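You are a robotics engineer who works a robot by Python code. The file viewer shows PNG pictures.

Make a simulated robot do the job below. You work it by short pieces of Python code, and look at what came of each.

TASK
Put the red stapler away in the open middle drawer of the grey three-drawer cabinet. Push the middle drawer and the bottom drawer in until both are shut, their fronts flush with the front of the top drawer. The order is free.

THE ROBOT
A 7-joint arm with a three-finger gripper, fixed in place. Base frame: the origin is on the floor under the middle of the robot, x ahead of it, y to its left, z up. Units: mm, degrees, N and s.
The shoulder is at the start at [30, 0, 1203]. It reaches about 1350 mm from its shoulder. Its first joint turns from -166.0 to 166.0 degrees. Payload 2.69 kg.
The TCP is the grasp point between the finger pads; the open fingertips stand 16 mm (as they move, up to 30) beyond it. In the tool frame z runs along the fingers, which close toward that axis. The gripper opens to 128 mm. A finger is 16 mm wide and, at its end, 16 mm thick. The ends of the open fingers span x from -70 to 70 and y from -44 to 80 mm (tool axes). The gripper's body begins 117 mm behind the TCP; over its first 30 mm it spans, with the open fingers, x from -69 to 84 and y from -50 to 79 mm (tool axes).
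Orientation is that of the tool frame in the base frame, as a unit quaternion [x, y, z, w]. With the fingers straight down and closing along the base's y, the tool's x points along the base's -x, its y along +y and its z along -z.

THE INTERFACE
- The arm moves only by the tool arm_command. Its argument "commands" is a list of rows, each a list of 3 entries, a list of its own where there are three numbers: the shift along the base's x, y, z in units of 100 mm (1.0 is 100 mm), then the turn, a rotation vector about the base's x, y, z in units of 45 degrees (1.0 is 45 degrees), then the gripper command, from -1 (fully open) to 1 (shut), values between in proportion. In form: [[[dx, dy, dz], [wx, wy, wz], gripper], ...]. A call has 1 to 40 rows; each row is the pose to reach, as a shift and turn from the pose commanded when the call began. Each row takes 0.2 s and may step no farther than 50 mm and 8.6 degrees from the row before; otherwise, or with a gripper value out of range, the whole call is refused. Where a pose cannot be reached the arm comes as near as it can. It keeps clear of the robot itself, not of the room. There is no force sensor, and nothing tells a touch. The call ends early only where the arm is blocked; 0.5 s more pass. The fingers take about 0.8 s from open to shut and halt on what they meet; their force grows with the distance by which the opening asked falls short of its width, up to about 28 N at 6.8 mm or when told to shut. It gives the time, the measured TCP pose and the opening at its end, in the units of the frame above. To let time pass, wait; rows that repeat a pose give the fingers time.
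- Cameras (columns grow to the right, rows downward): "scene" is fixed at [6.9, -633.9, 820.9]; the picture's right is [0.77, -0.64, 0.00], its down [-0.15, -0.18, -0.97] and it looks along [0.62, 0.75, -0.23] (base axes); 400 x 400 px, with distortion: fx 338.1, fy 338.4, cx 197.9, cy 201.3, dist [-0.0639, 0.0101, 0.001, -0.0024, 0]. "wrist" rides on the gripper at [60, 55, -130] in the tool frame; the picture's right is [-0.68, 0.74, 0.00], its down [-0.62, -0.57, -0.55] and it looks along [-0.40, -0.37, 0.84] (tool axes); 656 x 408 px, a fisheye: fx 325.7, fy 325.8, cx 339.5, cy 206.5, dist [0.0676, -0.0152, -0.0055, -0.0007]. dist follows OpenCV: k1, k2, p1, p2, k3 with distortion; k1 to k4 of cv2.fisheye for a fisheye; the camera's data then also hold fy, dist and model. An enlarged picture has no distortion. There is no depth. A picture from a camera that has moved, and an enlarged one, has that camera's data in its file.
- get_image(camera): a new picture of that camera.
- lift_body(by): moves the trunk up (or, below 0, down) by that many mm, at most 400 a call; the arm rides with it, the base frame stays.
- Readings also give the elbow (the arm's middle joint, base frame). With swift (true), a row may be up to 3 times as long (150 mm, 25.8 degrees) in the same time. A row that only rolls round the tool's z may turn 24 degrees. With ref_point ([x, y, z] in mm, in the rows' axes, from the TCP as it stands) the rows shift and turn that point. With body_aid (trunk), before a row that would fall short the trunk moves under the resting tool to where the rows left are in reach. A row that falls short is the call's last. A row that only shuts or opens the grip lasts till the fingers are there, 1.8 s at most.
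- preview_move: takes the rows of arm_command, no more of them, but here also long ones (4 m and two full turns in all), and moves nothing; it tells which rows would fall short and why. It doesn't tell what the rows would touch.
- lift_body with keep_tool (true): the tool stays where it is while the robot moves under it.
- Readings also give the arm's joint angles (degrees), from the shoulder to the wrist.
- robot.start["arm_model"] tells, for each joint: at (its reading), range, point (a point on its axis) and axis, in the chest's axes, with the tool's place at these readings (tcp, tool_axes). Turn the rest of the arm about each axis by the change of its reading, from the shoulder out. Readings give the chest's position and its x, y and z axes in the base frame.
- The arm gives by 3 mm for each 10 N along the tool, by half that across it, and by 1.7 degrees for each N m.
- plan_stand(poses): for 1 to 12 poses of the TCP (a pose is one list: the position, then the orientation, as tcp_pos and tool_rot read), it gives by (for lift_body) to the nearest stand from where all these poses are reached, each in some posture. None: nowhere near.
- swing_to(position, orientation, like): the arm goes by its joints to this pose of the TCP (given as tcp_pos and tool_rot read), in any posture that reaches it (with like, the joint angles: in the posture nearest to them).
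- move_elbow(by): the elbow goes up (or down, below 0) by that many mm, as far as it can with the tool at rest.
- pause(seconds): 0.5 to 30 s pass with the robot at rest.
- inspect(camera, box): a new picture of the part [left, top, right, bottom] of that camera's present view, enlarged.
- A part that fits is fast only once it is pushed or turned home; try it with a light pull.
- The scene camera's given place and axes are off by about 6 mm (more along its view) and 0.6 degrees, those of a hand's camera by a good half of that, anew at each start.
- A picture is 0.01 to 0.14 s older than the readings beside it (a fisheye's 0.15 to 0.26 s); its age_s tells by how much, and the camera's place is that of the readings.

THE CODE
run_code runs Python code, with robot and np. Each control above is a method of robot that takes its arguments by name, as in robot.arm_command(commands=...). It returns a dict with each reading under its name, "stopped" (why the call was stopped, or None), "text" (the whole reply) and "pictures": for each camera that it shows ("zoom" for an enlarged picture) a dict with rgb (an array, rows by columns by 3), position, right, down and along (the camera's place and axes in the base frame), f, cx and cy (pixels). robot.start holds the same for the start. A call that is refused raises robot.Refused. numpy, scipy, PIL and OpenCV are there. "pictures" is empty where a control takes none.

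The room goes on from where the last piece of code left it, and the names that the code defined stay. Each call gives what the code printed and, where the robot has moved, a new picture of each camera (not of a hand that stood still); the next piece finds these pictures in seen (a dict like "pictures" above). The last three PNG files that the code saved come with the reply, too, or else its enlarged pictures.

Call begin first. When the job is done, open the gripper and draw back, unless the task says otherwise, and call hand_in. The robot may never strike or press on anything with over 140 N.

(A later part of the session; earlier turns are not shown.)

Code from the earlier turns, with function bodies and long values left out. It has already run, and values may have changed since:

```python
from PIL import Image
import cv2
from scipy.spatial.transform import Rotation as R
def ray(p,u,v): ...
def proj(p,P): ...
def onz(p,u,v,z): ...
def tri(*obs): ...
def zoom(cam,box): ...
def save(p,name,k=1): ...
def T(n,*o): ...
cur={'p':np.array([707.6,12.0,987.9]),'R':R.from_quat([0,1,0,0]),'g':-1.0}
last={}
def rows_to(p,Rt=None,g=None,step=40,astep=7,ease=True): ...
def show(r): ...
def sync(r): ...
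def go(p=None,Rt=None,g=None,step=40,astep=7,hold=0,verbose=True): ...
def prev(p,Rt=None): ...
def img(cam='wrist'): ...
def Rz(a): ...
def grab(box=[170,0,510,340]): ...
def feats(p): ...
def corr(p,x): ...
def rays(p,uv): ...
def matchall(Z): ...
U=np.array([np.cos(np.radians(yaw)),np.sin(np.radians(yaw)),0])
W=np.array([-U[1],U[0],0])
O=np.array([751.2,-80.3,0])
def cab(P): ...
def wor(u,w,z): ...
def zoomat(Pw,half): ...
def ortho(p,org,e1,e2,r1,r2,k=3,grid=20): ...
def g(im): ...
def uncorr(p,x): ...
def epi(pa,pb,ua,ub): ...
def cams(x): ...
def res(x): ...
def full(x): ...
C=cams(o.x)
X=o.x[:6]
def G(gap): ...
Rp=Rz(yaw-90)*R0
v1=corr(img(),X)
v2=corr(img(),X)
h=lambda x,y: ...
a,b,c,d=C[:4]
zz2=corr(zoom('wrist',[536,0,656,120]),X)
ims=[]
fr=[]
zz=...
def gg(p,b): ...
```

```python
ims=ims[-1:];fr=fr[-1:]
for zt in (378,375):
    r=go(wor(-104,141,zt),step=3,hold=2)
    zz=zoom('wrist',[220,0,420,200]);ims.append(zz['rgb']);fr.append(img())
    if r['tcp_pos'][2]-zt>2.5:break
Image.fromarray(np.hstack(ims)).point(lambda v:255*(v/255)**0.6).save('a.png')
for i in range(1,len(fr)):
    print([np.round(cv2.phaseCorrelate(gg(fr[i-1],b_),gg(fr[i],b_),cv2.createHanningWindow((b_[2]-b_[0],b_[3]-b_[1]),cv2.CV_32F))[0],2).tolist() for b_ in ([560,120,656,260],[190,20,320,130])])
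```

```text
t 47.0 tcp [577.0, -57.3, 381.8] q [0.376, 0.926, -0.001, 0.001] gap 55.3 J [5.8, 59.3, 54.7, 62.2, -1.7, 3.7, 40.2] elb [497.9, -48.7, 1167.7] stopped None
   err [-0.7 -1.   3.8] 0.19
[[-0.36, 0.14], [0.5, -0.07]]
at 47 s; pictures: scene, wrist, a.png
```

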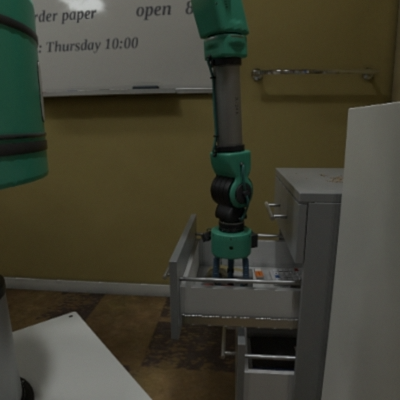

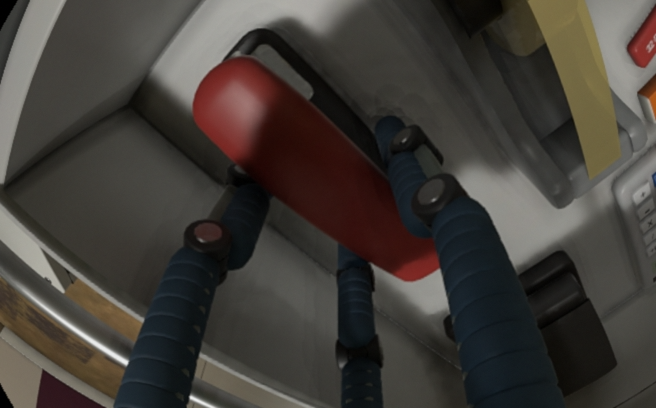

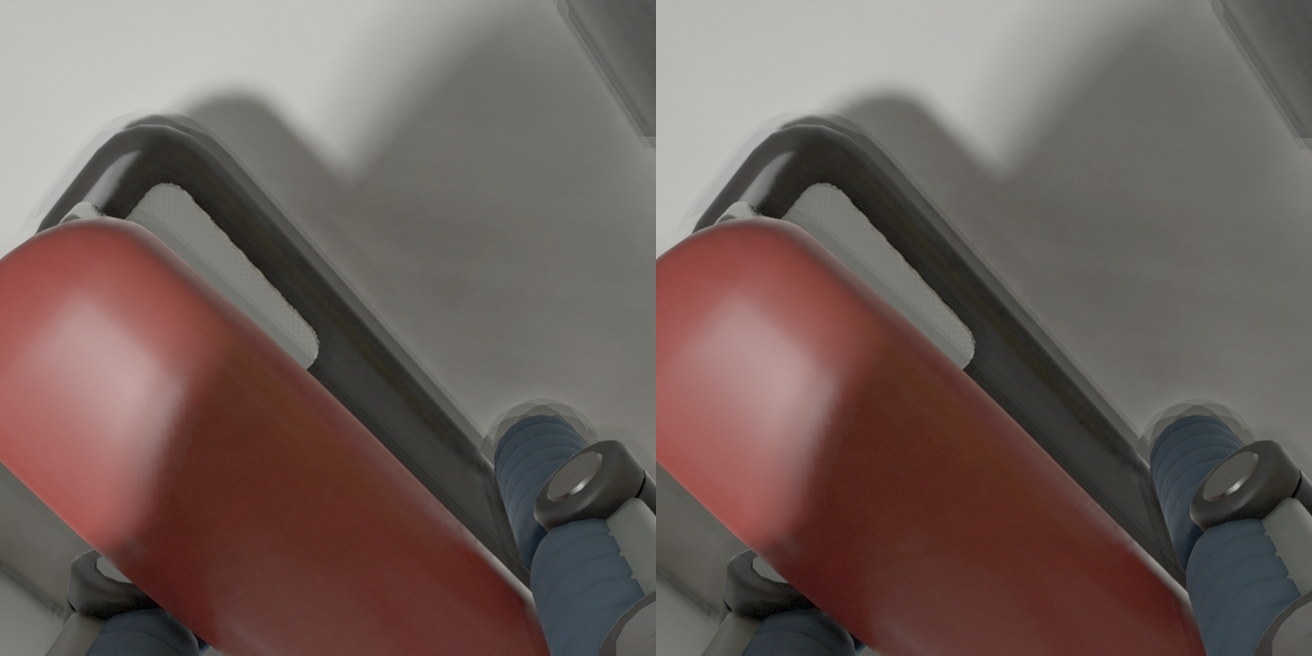

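```python
go(wor(-104,141,381),step=3,hold=1)
go(g=G(64),hold=1)
go(g=G(78),hold=2)
go(wor(-104,141,420),step=8)
go(wor(-104,141,600),step=25,hold=2)
z=zoom('scene',[160,200,320,330]);save(z,'a.png',2)
```

```text
t 47.5 tcp [577.0, -57.4, 382.0] q [0.377, 0.926, 0.0, 0.0] gap 55.3 J [5.9, 59.2, 54.7, 62.1, -0.2, 3.9, 38.6] elb [497.9, -48.7, 1167.7] stopped None
   err [-0.7 -1.1  1. ] 0.01
t 48.7 tcp [577.1, -57.4, 381.7] q [0.377, 0.926, 0.0, 0.0] gap 63.7 J [5.9, 59.2, 54.8, 62.0, 0.5, 4.0, 38.0] elb [497.9, -48.7, 1167.7] stopped None
   err [-0.6 -1.1  0.7] 0.01
t 49.9 tcp [576.7, -57.0, 381.3] q [0.377, 0.926, 0.0, 0.0] gap 77.9 J [5.9, 59.3, 54.7, 62.0, 0.5, 4.0, 38.0] elb [500.7, -46.1, 1166.1] stopped None
   err [-1.  -0.7  0.3] 0.01
t 51.4 tcp [577.4, -55.7, 421.1] q [0.377, 0.926, 0.0, 0.0] gap 77.9 J [5.8, 54.2, 55.6, 66.1, 0.5, 4.2, 38.0] elb [494.0, -49.1, 1203.7] stopped None
   err [-0.3  0.6  1.1] 0.01
t 53.5 tcp [576.3, -56.1, 600.8] q [0.377, 0.926, 0.0, 0.0] gap 77.9 J [5.9, 32.4, 55.5, 83.0, 0.2, 9.1, 38.3] elb [452.9, -43.4, 1378.4] stopped None
   err [-1.4  0.2  0.8] 0.01
at 54 s; pictures: scene, wrist, a.png
```

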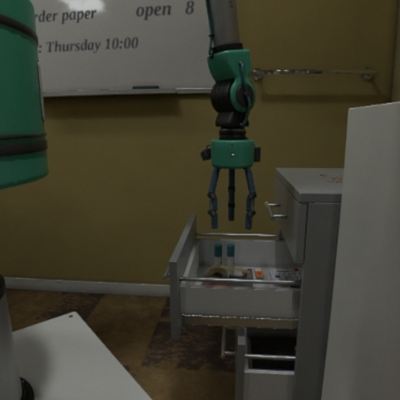

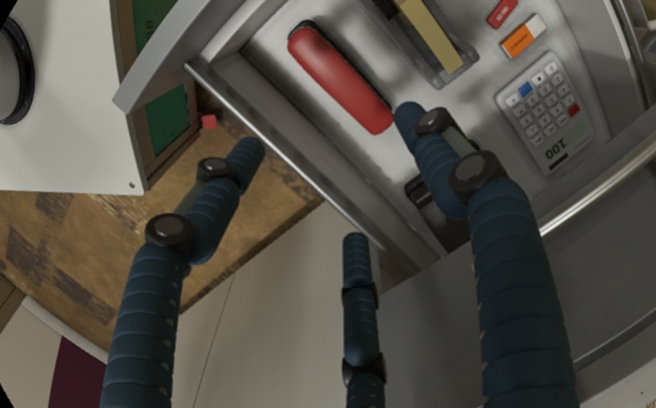

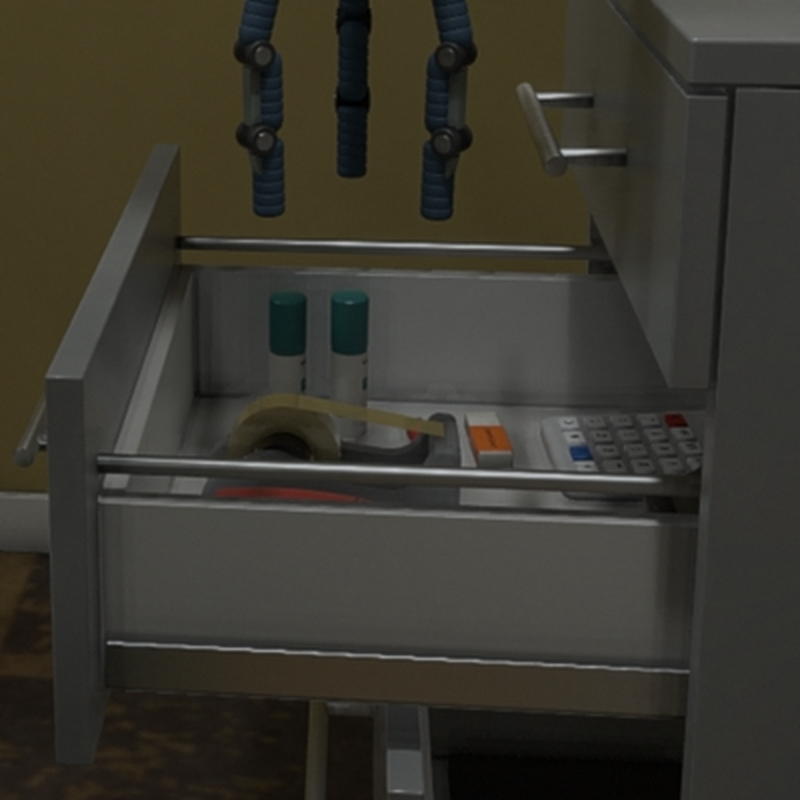

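```python
go(wor(-90,160,700),step=30)
go(wor(0,420,700),g=1.0,step=35,hold=2)
def Rtilt(deg):  # deg = tilt from vertical toward -W
    return R.from_rotvec(-U*deg,degrees=True)*Rp
Rk=Rtilt(60);print(Rk.apply([0,0,1])@W,Rk.apply([0,0,1]))
def prevpath(L):
    rows=[[list((np.array(p)-cur['p'])/100),list((Rt*cur['R'].inv()).as_rotvec(degrees=True)/45),cur['g']] for p,Rt in L]
    print(robot.preview_move(commands=rows)['text'])
prevpath([(wor(0,380,640),Rk),(wor(0,360,495),Rk),(wor(0,25,495),Rk),(wor(0,200,495),Rk),(wor(0,200,310),Rk),(wor(0,25,310),Rk)])
v=corr(img(),X);save(v,'a.png',2)
```

```text
t 54.8 tcp [571.4, -32.3, 701.6] q [0.377, 0.926, -0.001, 0.001] gap 77.9 J [3.4, 21.3, 53.5, 91.4, -0.1, 13.6, 41.0] elb [409.3, -19.6, 1464.3] stopped None
   err [-2.4  0.7  1.6] 0.16
t 56.9 tcp [449.4, 213.2, 700.2] q [0.377, 0.926, -0.001, -0.001] gap 2.7 J [-27.0, 16.8, 56.5, 98.7, 0.4, 8.2, 71.0] elb [350.0, 160.0, 1476.2] stopped None
   err [-1.2  0.2  0.2] 0.16
-0.8660254037844388 [ 0.6 -0.6 -0.5]
every row is in reach
at 57 s; pictures: scene, wrist, a.png
```

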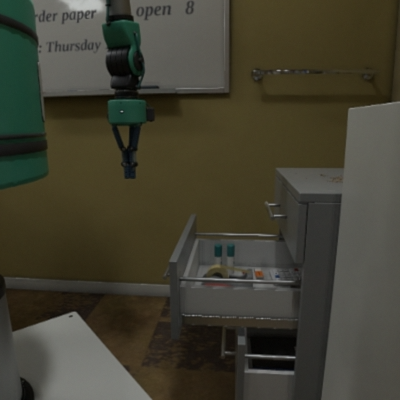

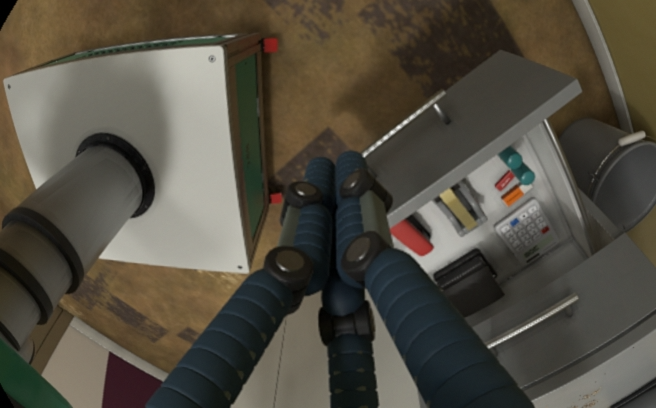

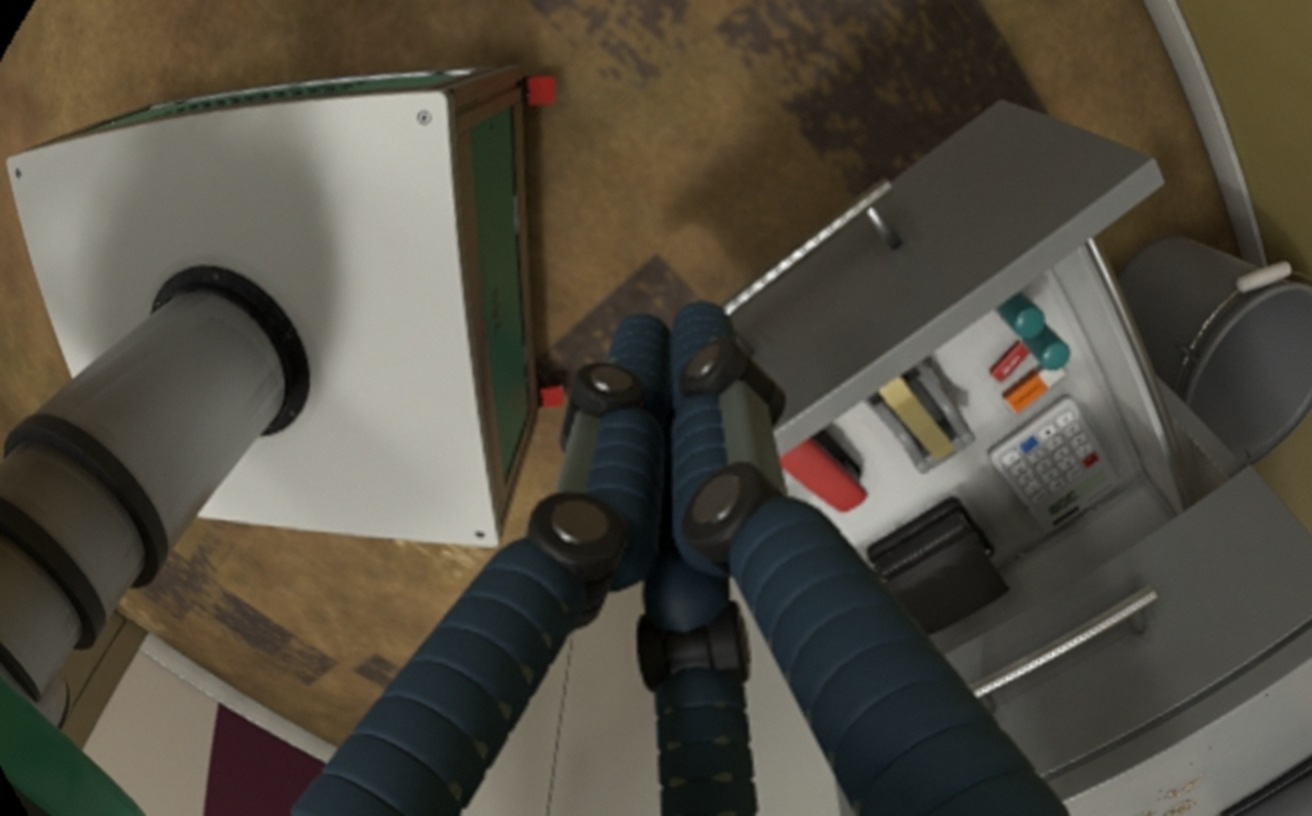

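```python
go(wor(0,380,660),Rk,step=25,astep=4,hold=2)
go(wor(0,345,490),step=25,hold=2)
z=zoom('scene',[90,170,270,350]);save(z,'a.png',2)
```

```text
t 60.7 tcp [479.5, 186.5, 661.4] q [0.327, 0.802, -0.19, 0.462] gap 2.7 J [-52.2, 20.1, 86.1, 67.2, -79.6, 60.9, 172.3] elb [245.7, 273.7, 1303.2] stopped None
   err [0.3 1.4 1.4] 0.22
t 62.7 tcp [504.4, 163.3, 491.6] q [0.327, 0.802, -0.19, 0.462] gap 2.7 J [-47.7, 42.3, 91.2, 41.0, -84.7, 60.3, 173.6] elb [266.9, 261.8, 1134.3] stopped None
   err [0.1 2.6 1.6] 0.22
at 63 s; pictures: scene, wrist, a.png
```

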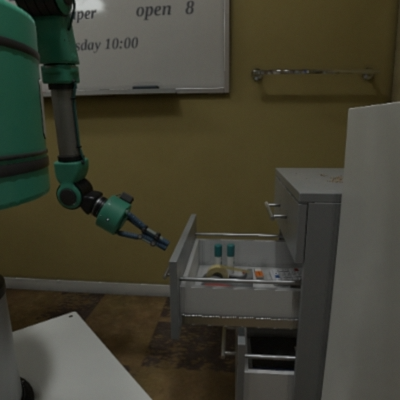

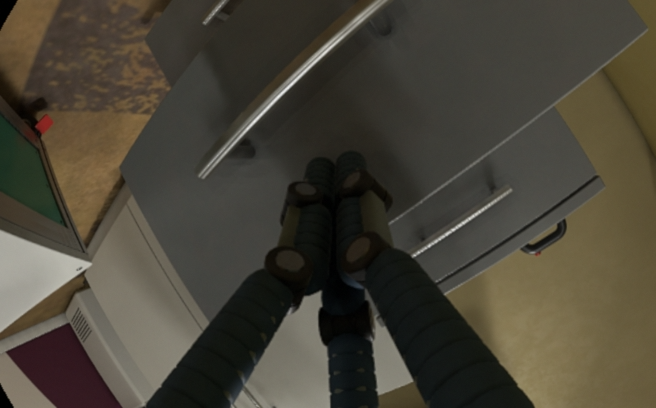

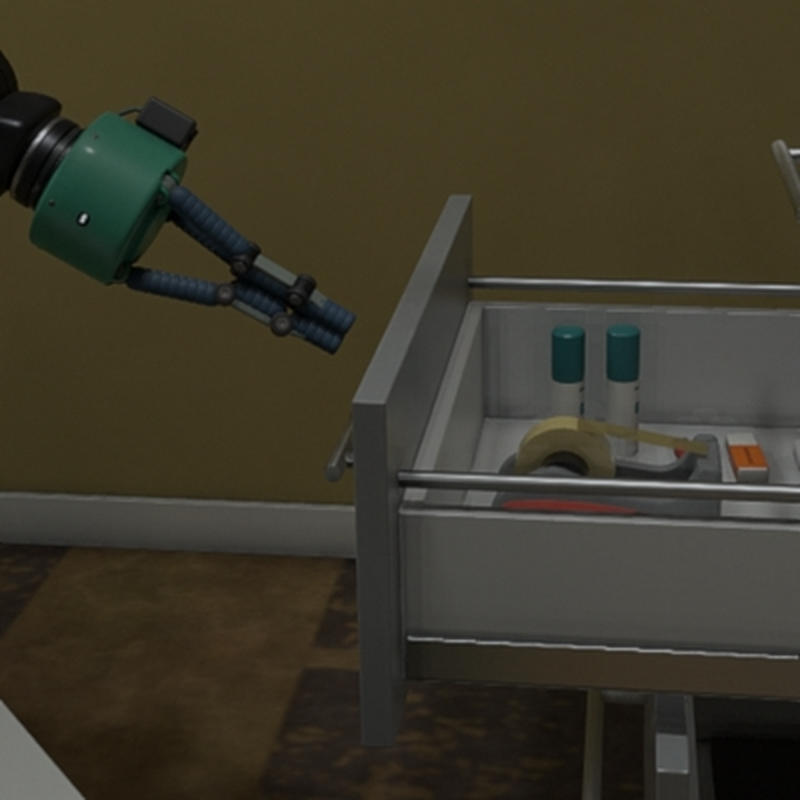

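```python
Rk2=Rk*R.from_euler('z',-90,degrees=True)
go(wor(0,345,490),Rk2,astep=8,hold=2)
prevpath([(wor(0,w_,490),Rk2) for w_ in (280,200,120,60,25)])
z=zoom('scene',[110,190,230,310]);save(z,'a.png',2)
print(cab(last['r']['tcp_pos']))
```

```text
t 65.7 tcp [503.6, 161.1, 490.2] q [-0.337, 0.798, -0.459, 0.196] gap 2.7 J [-47.7, 52.3, 70.5, 60.0, -89.8, 59.8, 93.5] elb [316.2, 315.4, 1141.1] stopped None
   err [-0.7  0.4  0.2] 0.3
every row is in reach
[ -0.2 345.8 490.2]
at 66 s; pictures: scene, wrist, a.png
```

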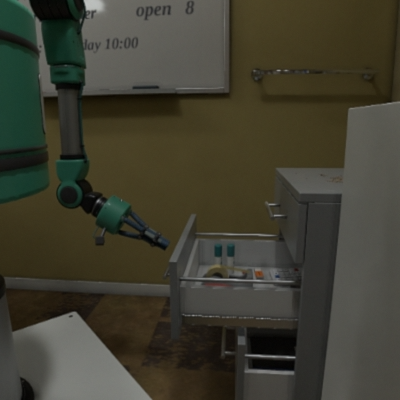

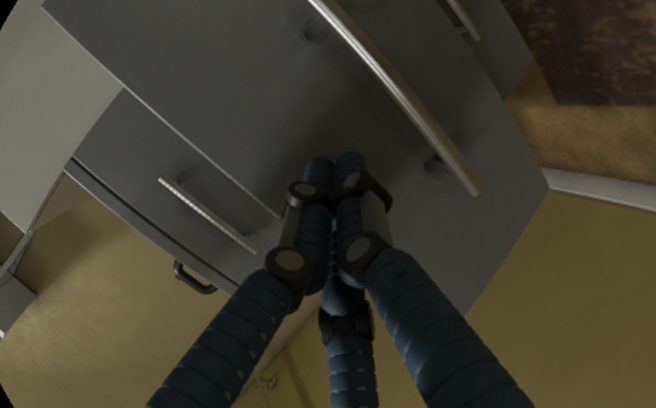

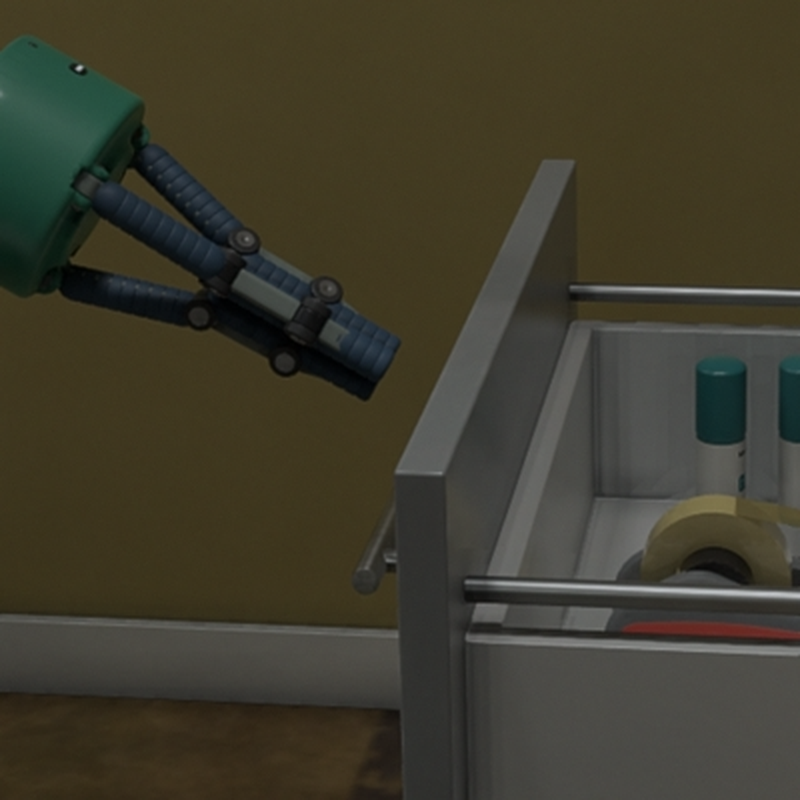

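```python
go(wor(0,320,488),step=8)
go(wor(0,290,488),step=3)
go(wor(0,190,488),step=6,hold=1)
z=zoom('scene',[170,190,320,340]);save(z,'a.png',2)
print(cab(last['r']['tcp_pos']))
```

```text
t 66.7 tcp [522.0, 143.8, 488.5] q [-0.338, 0.799, -0.46, 0.192] gap 2.7 J [-44.4, 52.6, 70.5, 59.5, -92.6, 59.9, 92.8] elb [334.7, 298.8, 1141.5] stopped None
   err [-0.2  0.6  0.5] 0.34
t 69.1 tcp [543.1, 123.9, 488.9] q [-0.337, 0.798, -0.461, 0.192] gap 2.7 J [-40.8, 52.5, 70.8, 59.1, -96.1, 60.1, 92.4] elb [350.5, 279.2, 1140.8] stopped None
   err [-0.5  1.7  0.9] 0.26
t 72.7 tcp [614.5, 53.2, 488.6] q [-0.337, 0.798, -0.461, 0.194] gap 2.7 J [-28.4, 52.7, 70.6, 57.0, -107.4, 60.0, 90.1] elb [405.6, 204.6, 1138.5] stopped None
   err [-0.7  0.8  0.6] 0.08
[  0.1 191.1 488.6]
at 73 s; pictures: scene, wrist, a.png
```

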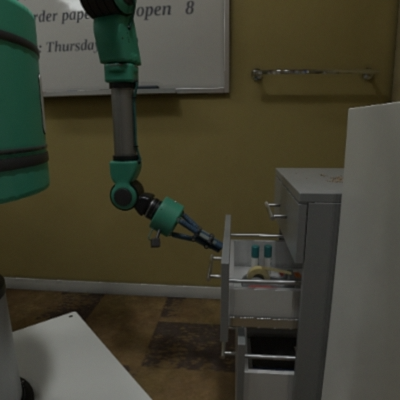

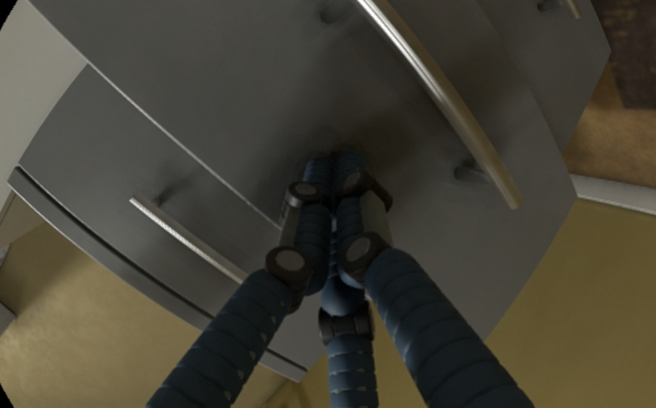

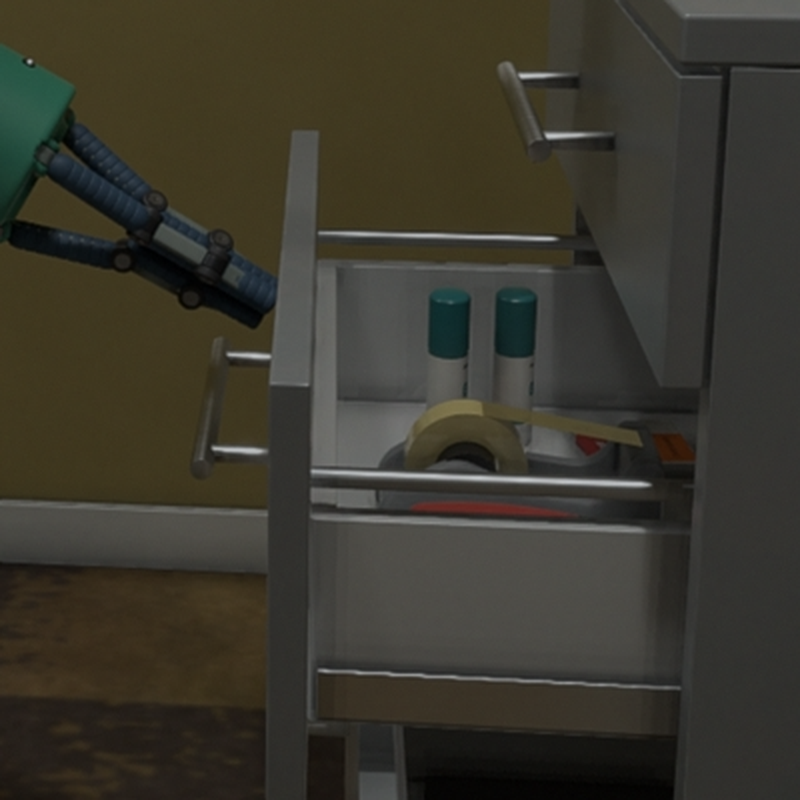

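```python
go(wor(0,70,488),step=6,hold=1)
z=zoom('scene',[190,160,340,310]);save(z,'a.png',2)
print(cab(last['r']['tcp_pos']))
```

```text
t 77.5 tcp [700.4, -30.5, 488.8] q [-0.337, 0.798, -0.461, 0.193] gap 2.7 J [-15.6, 54.6, 68.0, 53.0, -117.6, 57.8, 85.3] elb [449.3, 117.7, 1135.8] stopped None
   err [-0.7  0.9  0.8] 0.16
[  0.2  71.1 488.8]
at 78 s; pictures: scene, wrist, a.png
```

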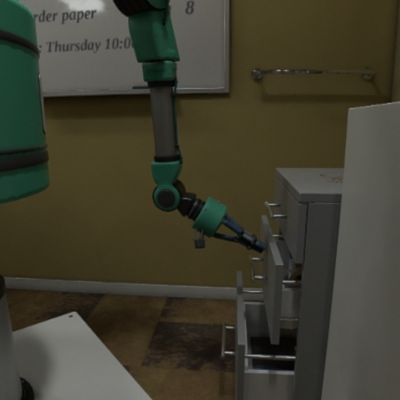

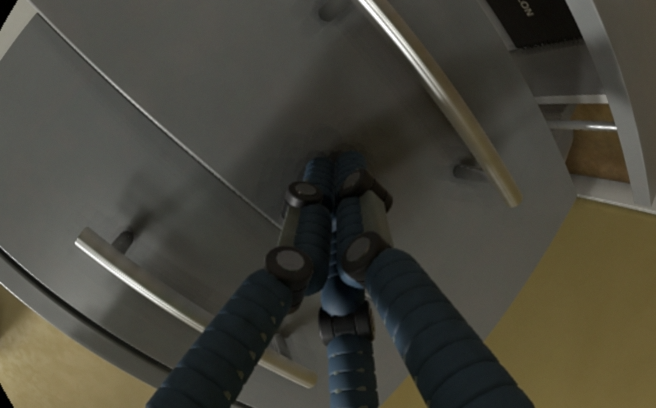

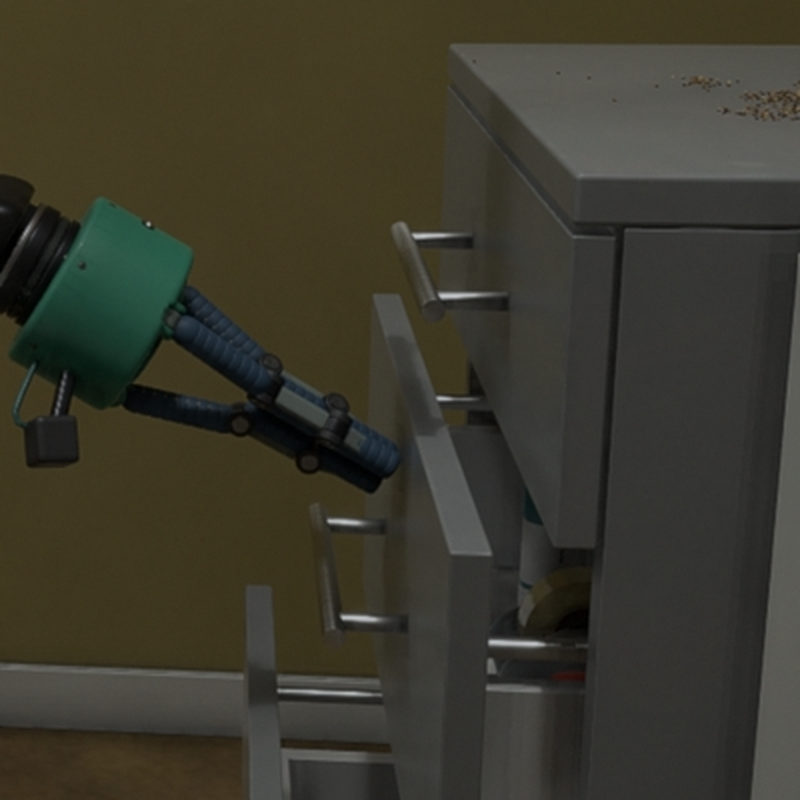

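```python
go(wor(0,33,488),step=3,hold=1)
z=zoom('scene',[260,230,330,300]);save(z,'a.png',2)
print(cab(last['r']['tcp_pos']))
```

```text
t 80.4 tcp [727.8, -57.1, 487.9] q [-0.337, 0.798, -0.461, 0.194] gap 2.7 J [-12.1, 55.7, 66.7, 51.4, -120.3, 56.6, 83.5] elb [456.4, 93.5, 1128.6] stopped None
   err [ 0.2  0.2 -0.1] 0.08
[  0.3  33.  487.9]
at 80 s; pictures: scene, wrist, a.png
```

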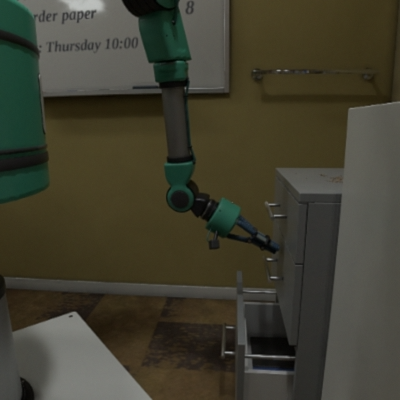

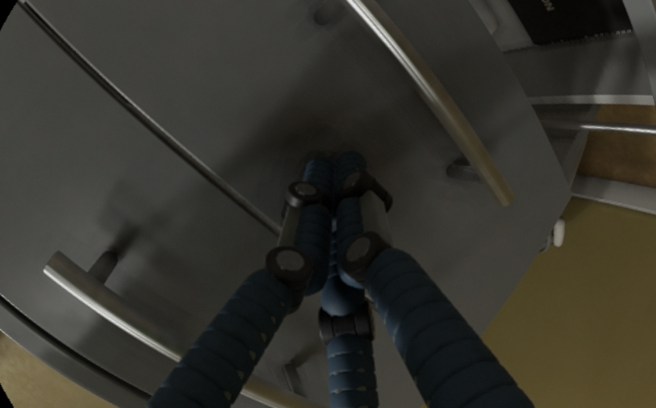

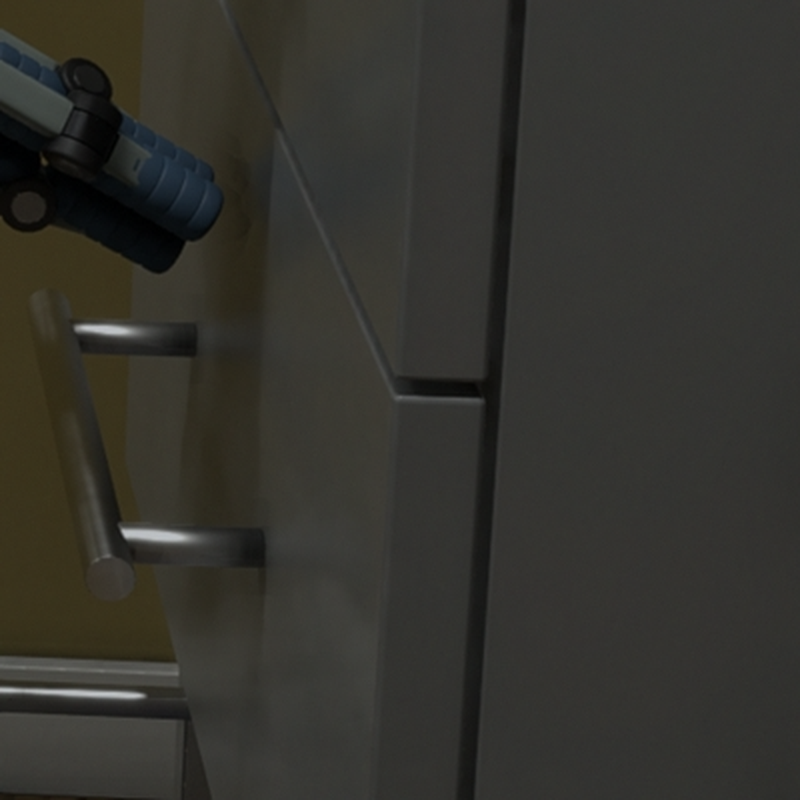

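```python
go(wor(0,60,488),step=10)
go(wor(0,200,480),step=25,hold=2)
vb1=corr(img(),X);save(vb1,'a.png',2)
zb=zoom('scene',[200,260,340,400]);save(zb,'b.png',2)
```

```text
t 81.5 tcp [706.0, -37.3, 487.3] q [-0.337, 0.798, -0.461, 0.194] gap 2.7 J [-14.6, 54.9, 67.8, 52.5, -118.5, 57.5, 84.8] elb [449.5, 110.4, 1130.2] stopped None
   err [-2.3  1.1 -0.7] 0.08
t 83.1 tcp [607.6, 59.6, 481.3] q [-0.337, 0.798, -0.461, 0.194] gap 2.7 J [-29.5, 53.6, 70.8, 55.9, -106.3, 60.0, 90.1] elb [397.9, 209.4, 1132.0] stopped None
   err [-0.5  0.2  1.3] 0.08
at 83 s; pictures: scene, wrist, a.png, b.png
```

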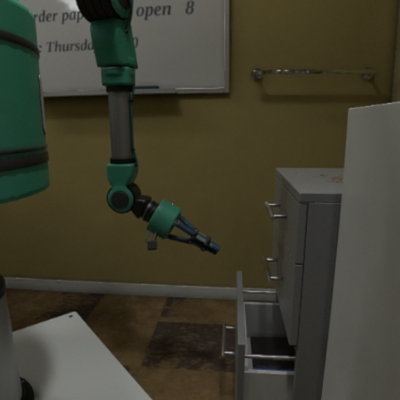

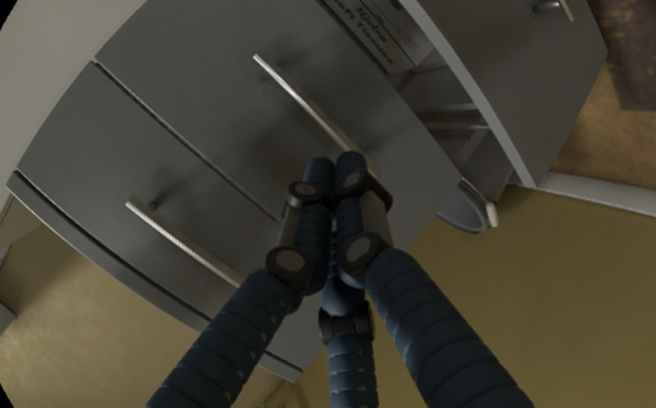

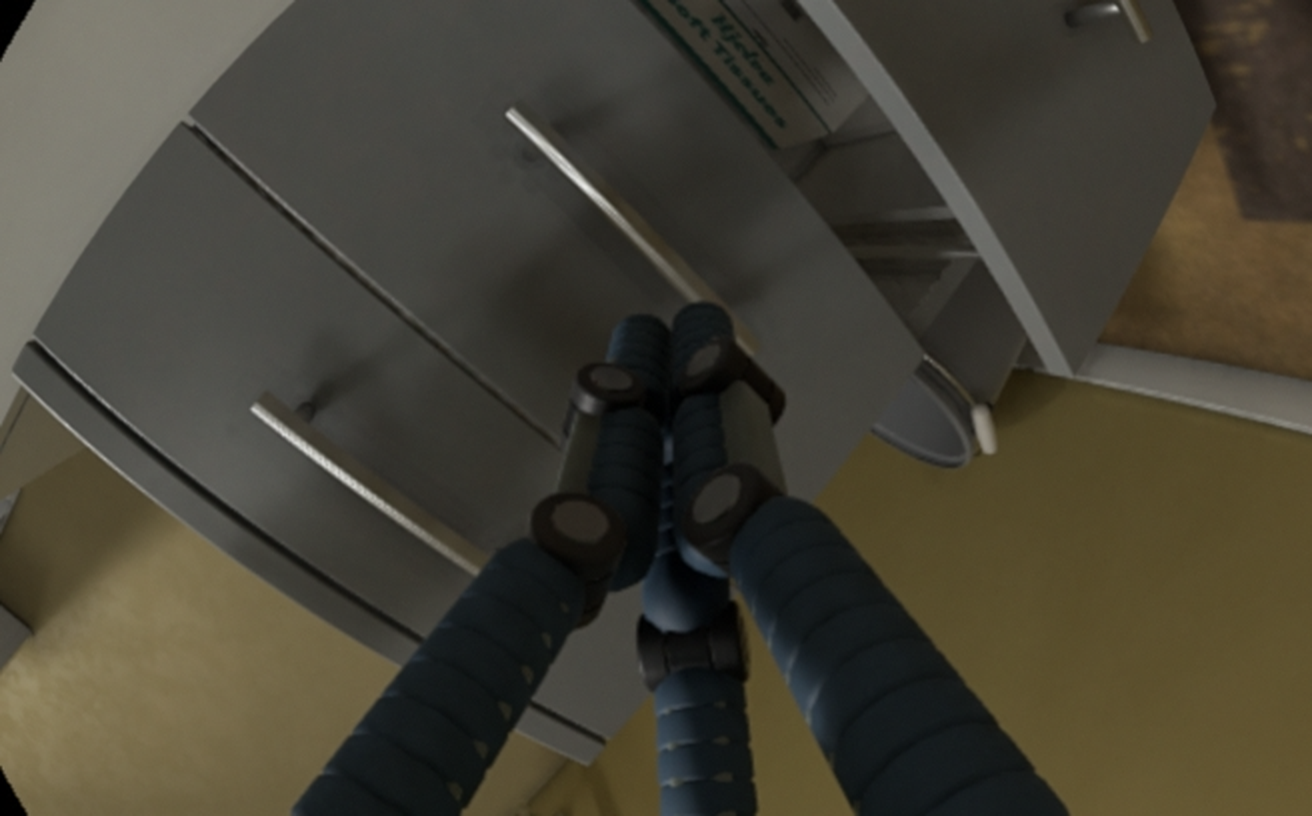

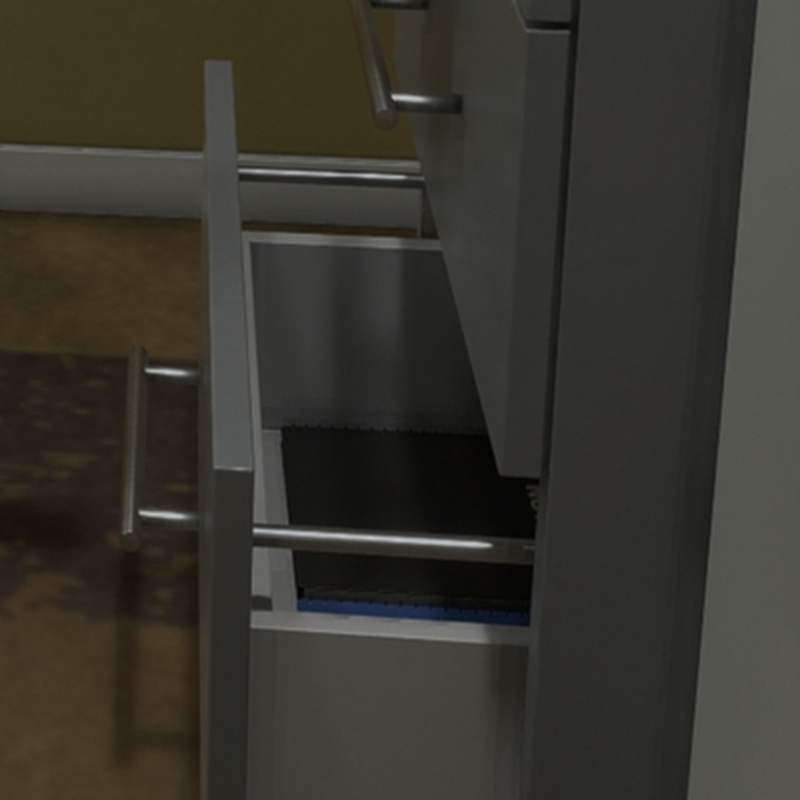

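```python
def onu(p,x,y,u):
    o_,d_=ray(p,x,y);return cab(o_+d_*(u-(o_-O)@U)/(d_@U))
print('far top outer',onu(vb1,*h(1076,375),207),onu(zb,*h(204,61),207))
print('near top outer',onu(zb,*h(215,470),-207))
print('mid bottom near',onu(zb,*h(500,476),-207),'mid top near',onu(zb,*h(526,30),-207))
print('mid bottom far',onu(vb1,*h(922,355),207))
print('handle far',onu(vb1,*h(1144,40),85),onu(zb,*h(138,352),85),'near',onu(zb,*h(130,540),-83))
prevpath([(wor(0,w_,282),Rk2) for w_ in (200,140,80,25)])
```

```text
far top outer [207.  122.1 312.7] [207.   99.9 304.5]
near top outer [-207.   107.1  303.4]
mid bottom near [-207.   -14.2  307.8] mid top near [-207.   -11.8  513.3]
mid bottom far [207.   -2.9 318.9]
handle far [ 85.  161.2 180.4] [ 85.  139.6 168.9] near [-83.  142.9 168.9]
every row is in reach
at 83 s; pictures: scene, wrist
```

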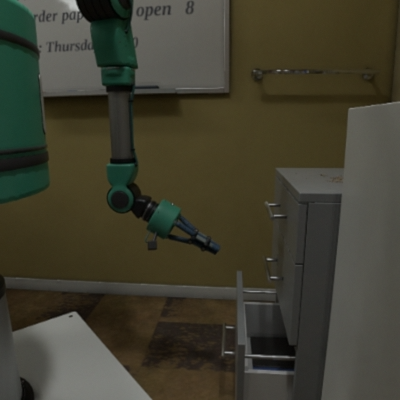

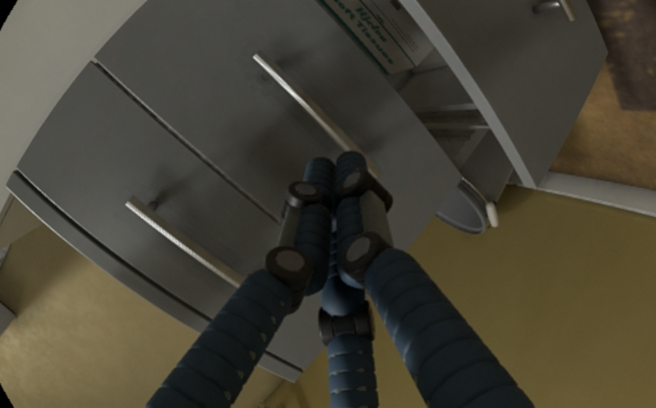

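```python
go(wor(0,200,280),step=25,hold=1)
go(wor(0,165,280),step=8)
go(wor(0,135,280),step=3)
go(wor(0,70,280),step=6,hold=1)
zb=zoom('scene',[200,260,340,400]);save(zb,'b.png',2)
print(cab(last['r']['tcp_pos']))
```

```text
t 85.2 tcp [606.3, 59.1, 281.2] q [-0.337, 0.798, -0.461, 0.194] gap 2.7 J [-29.5, 86.2, 58.2, 33.4, -104.8, 59.2, 87.2] elb [377.0, 196.5, 928.9] stopped None
   err [-1.8 -0.3  1.2] 0.08
t 86.6 tcp [632.5, 35.9, 281.7] q [-0.337, 0.798, -0.461, 0.194] gap 2.7 J [-25.5, 86.6, 57.5, 32.5, -108.2, 58.8, 86.0] elb [389.7, 171.8, 928.6] stopped None
   err [-0.6  1.   1.7] 0.08
t 89.2 tcp [653.6, 15.8, 281.7] q [-0.336, 0.798, -0.462, 0.191] gap 2.7 J [-22.4, 87.1, 56.7, 31.7, -110.6, 58.2, 84.8] elb [402.1, 155.0, 924.2] stopped None
   err [-1.   1.8  1.7] 0.39
t 91.8 tcp [698.2, -29.4, 281.2] q [-0.338, 0.798, -0.46, 0.192] gap 2.7 J [-15.7, 88.6, 54.3, 29.7, -115.7, 56.5, 82.0] elb [419.6, 110.2, 919.1] stopped None
   err [-2.9  2.   1.2] 0.33
[ -0.6  73.5 281.2]
at 92 s; pictures: scene, wrist, b.png
```

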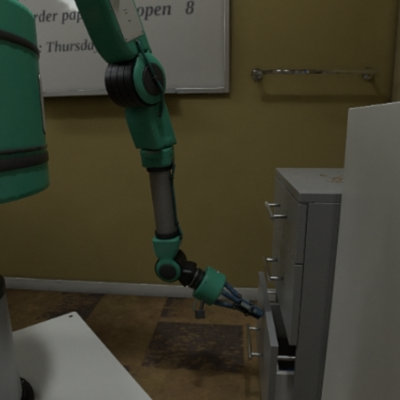

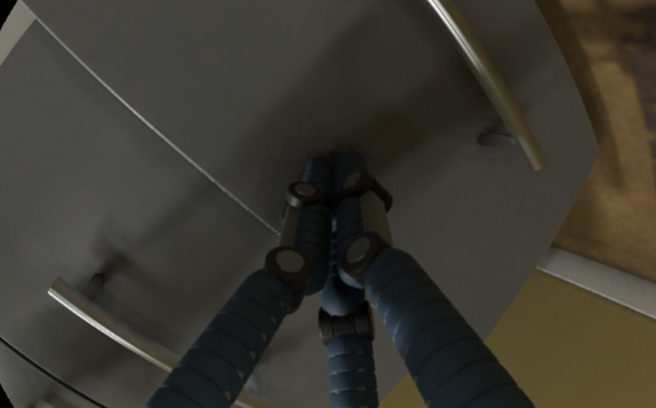

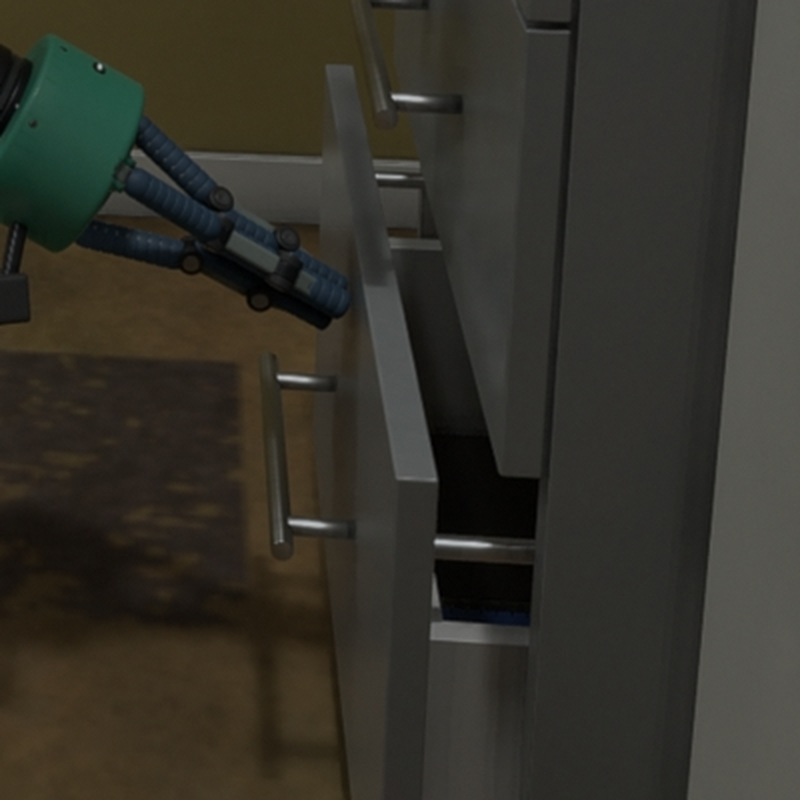

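```python
go(wor(0,30,280),step=3,hold=2)
zb=zoom('scene',[255,310,325,380]);save(zb,'b.png',2)
print(cab(last['r']['tcp_pos']))
```

```text
t 95.0 tcp [729.0, -58.6, 279.8] q [-0.339, 0.798, -0.46, 0.192] gap 2.7 J [-11.9, 90.0, 52.3, 28.1, -118.5, 54.9, 80.0] elb [430.2, 84.5, 913.7] stopped None
   err [-0.7  0.7 -0.2] 0.41
[  0.   31.  279.8]
at 95 s; pictures: scene, wrist, b.png
```

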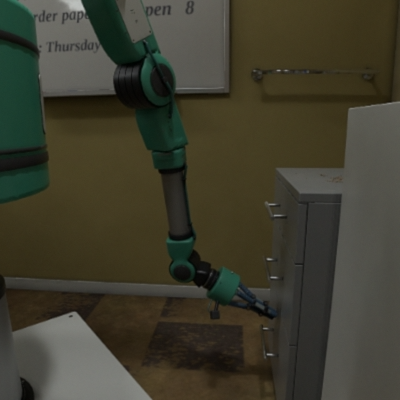

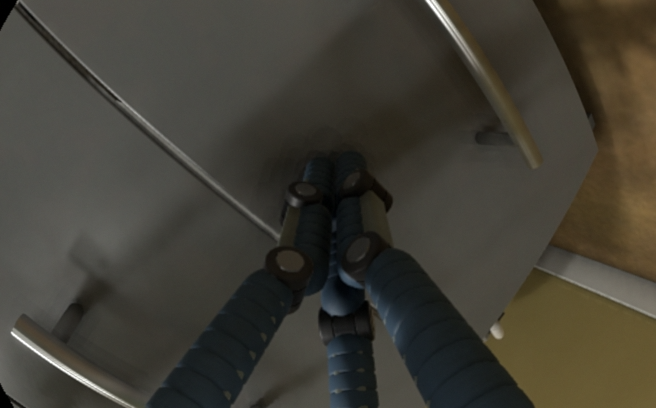

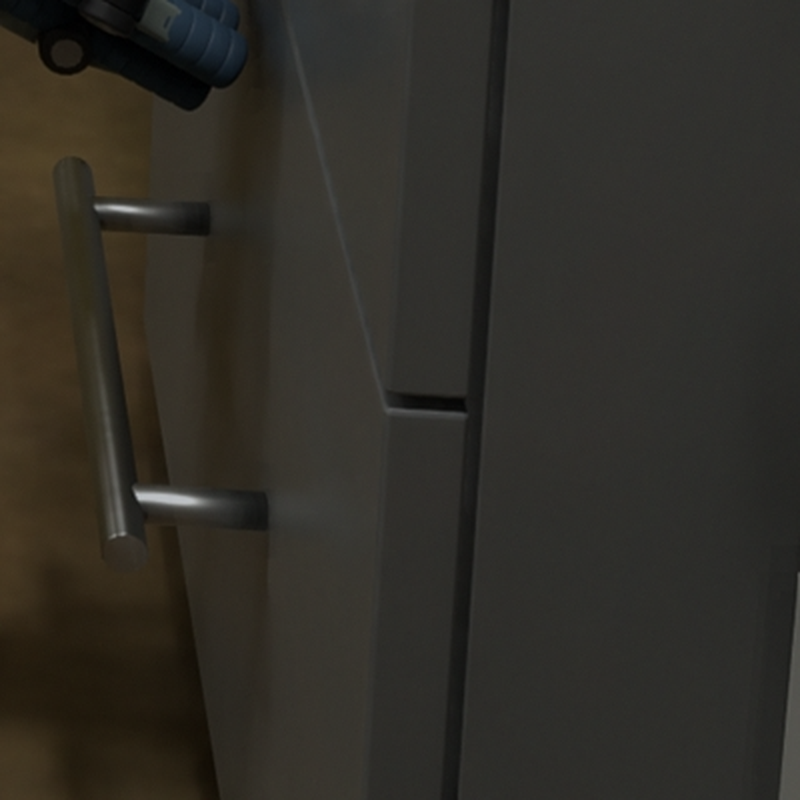

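```python
go(wor(0,70,280),step=10)
go(wor(0,220,320),step=25)
go(wor(0,260,600),g=-1.0,step=30,hold=2)
robot.pause(seconds=3)
def br(p):
    return np.array(Image.fromarray(p['rgb']).point(lambda v:255*(v/255)**0.6))
a_=zoom('scene',[270,180,336,246]);b_=zoom('scene',[265,232,331,298]);c_=zoom('scene',[258,312,324,378])
Image.fromarray(np.hstack([br(a_),br(b_),br(c_)])).save('a.png')
save(zoom('scene',[160,160,400,400]),'b.png',2)
```

```text
t 96.4 tcp [699.5, -30.9, 281.6] q [-0.339, 0.798, -0.46, 0.192] gap 2.7 J [-15.6, 88.6, 54.3, 29.6, -115.9, 56.4, 82.0] elb [421.3, 108.0, 919.2] stopped None
   err [-1.6  0.5  1.6] 0.41
t 98.3 tcp [592.6, 73.1, 320.0] q [-0.337, 0.798, -0.46, 0.193] gap 2.7 J [-32.0, 79.2, 62.1, 38.0, -103.2, 59.8, 88.9] elb [374.6, 214.8, 971.1] stopped None
   err [-1.1 -0.3  0. ] 0.17
t 100.8 tcp [563.6, 101.2, 599.7] q [-0.338, 0.798, -0.461, 0.194] gap 128.0 J [-36.9, 37.2, 73.6, 69.5, -99.1, 59.9, 90.4] elb [357.6, 246.7, 1251.0] stopped None
   err [-1.5 -0.1 -0.3] 0.19
at 104 s; pictures: scene, wrist, a.png, b.png
```

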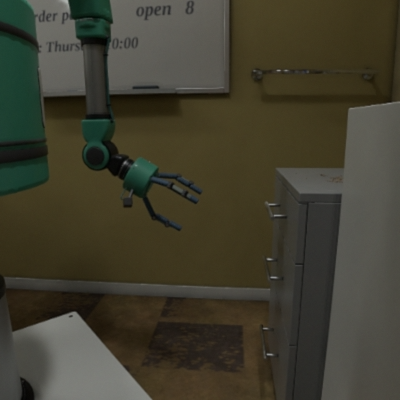

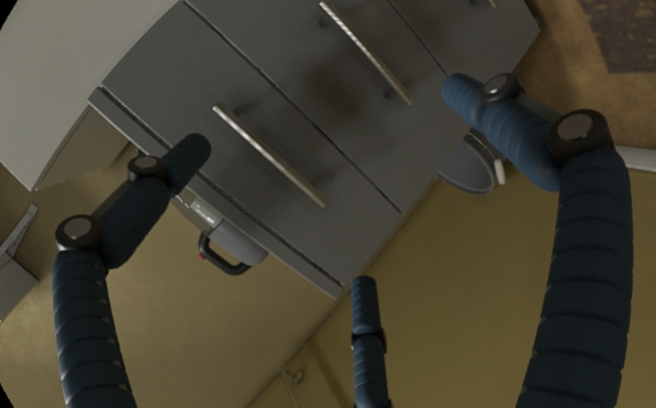

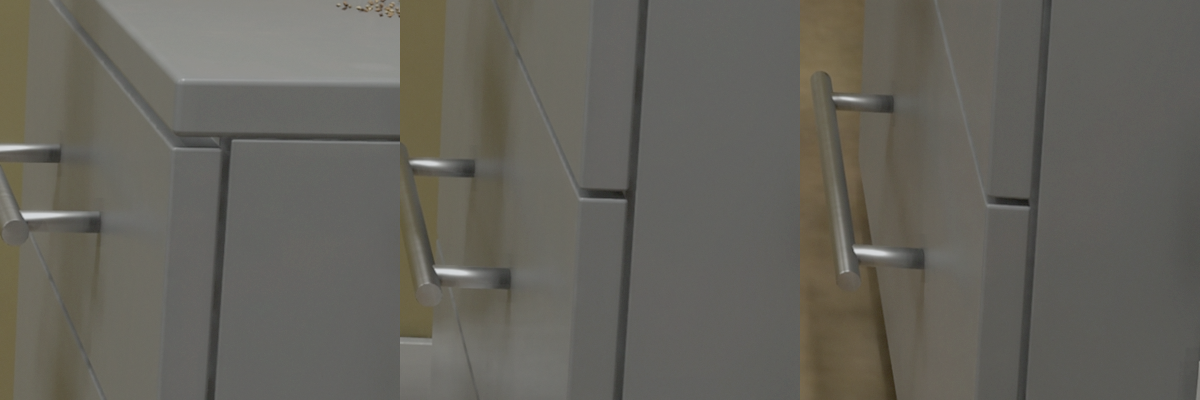

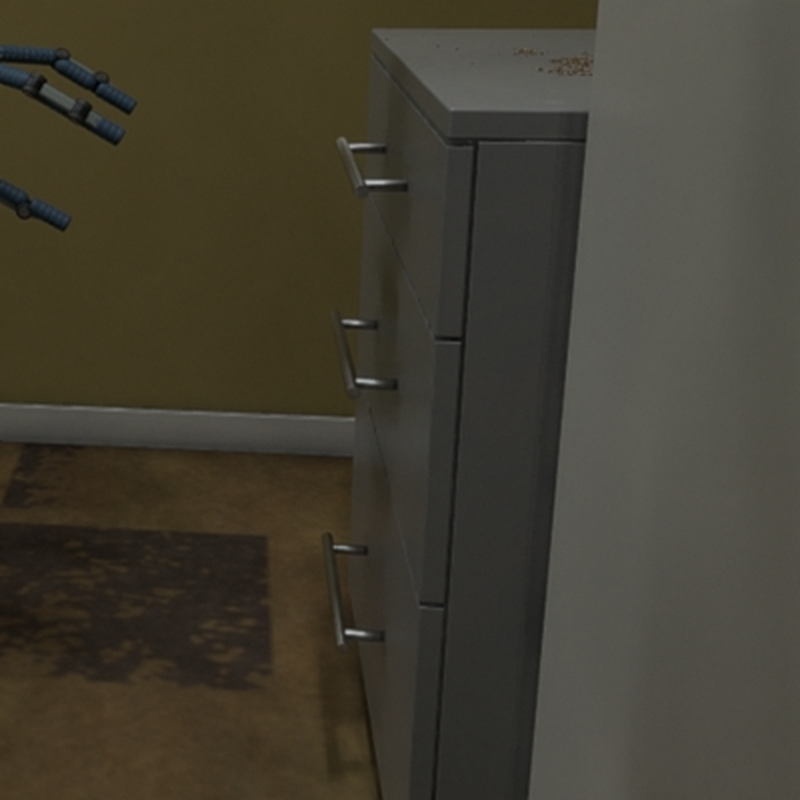

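Request:
hand_in()

```text
Handed in.
```

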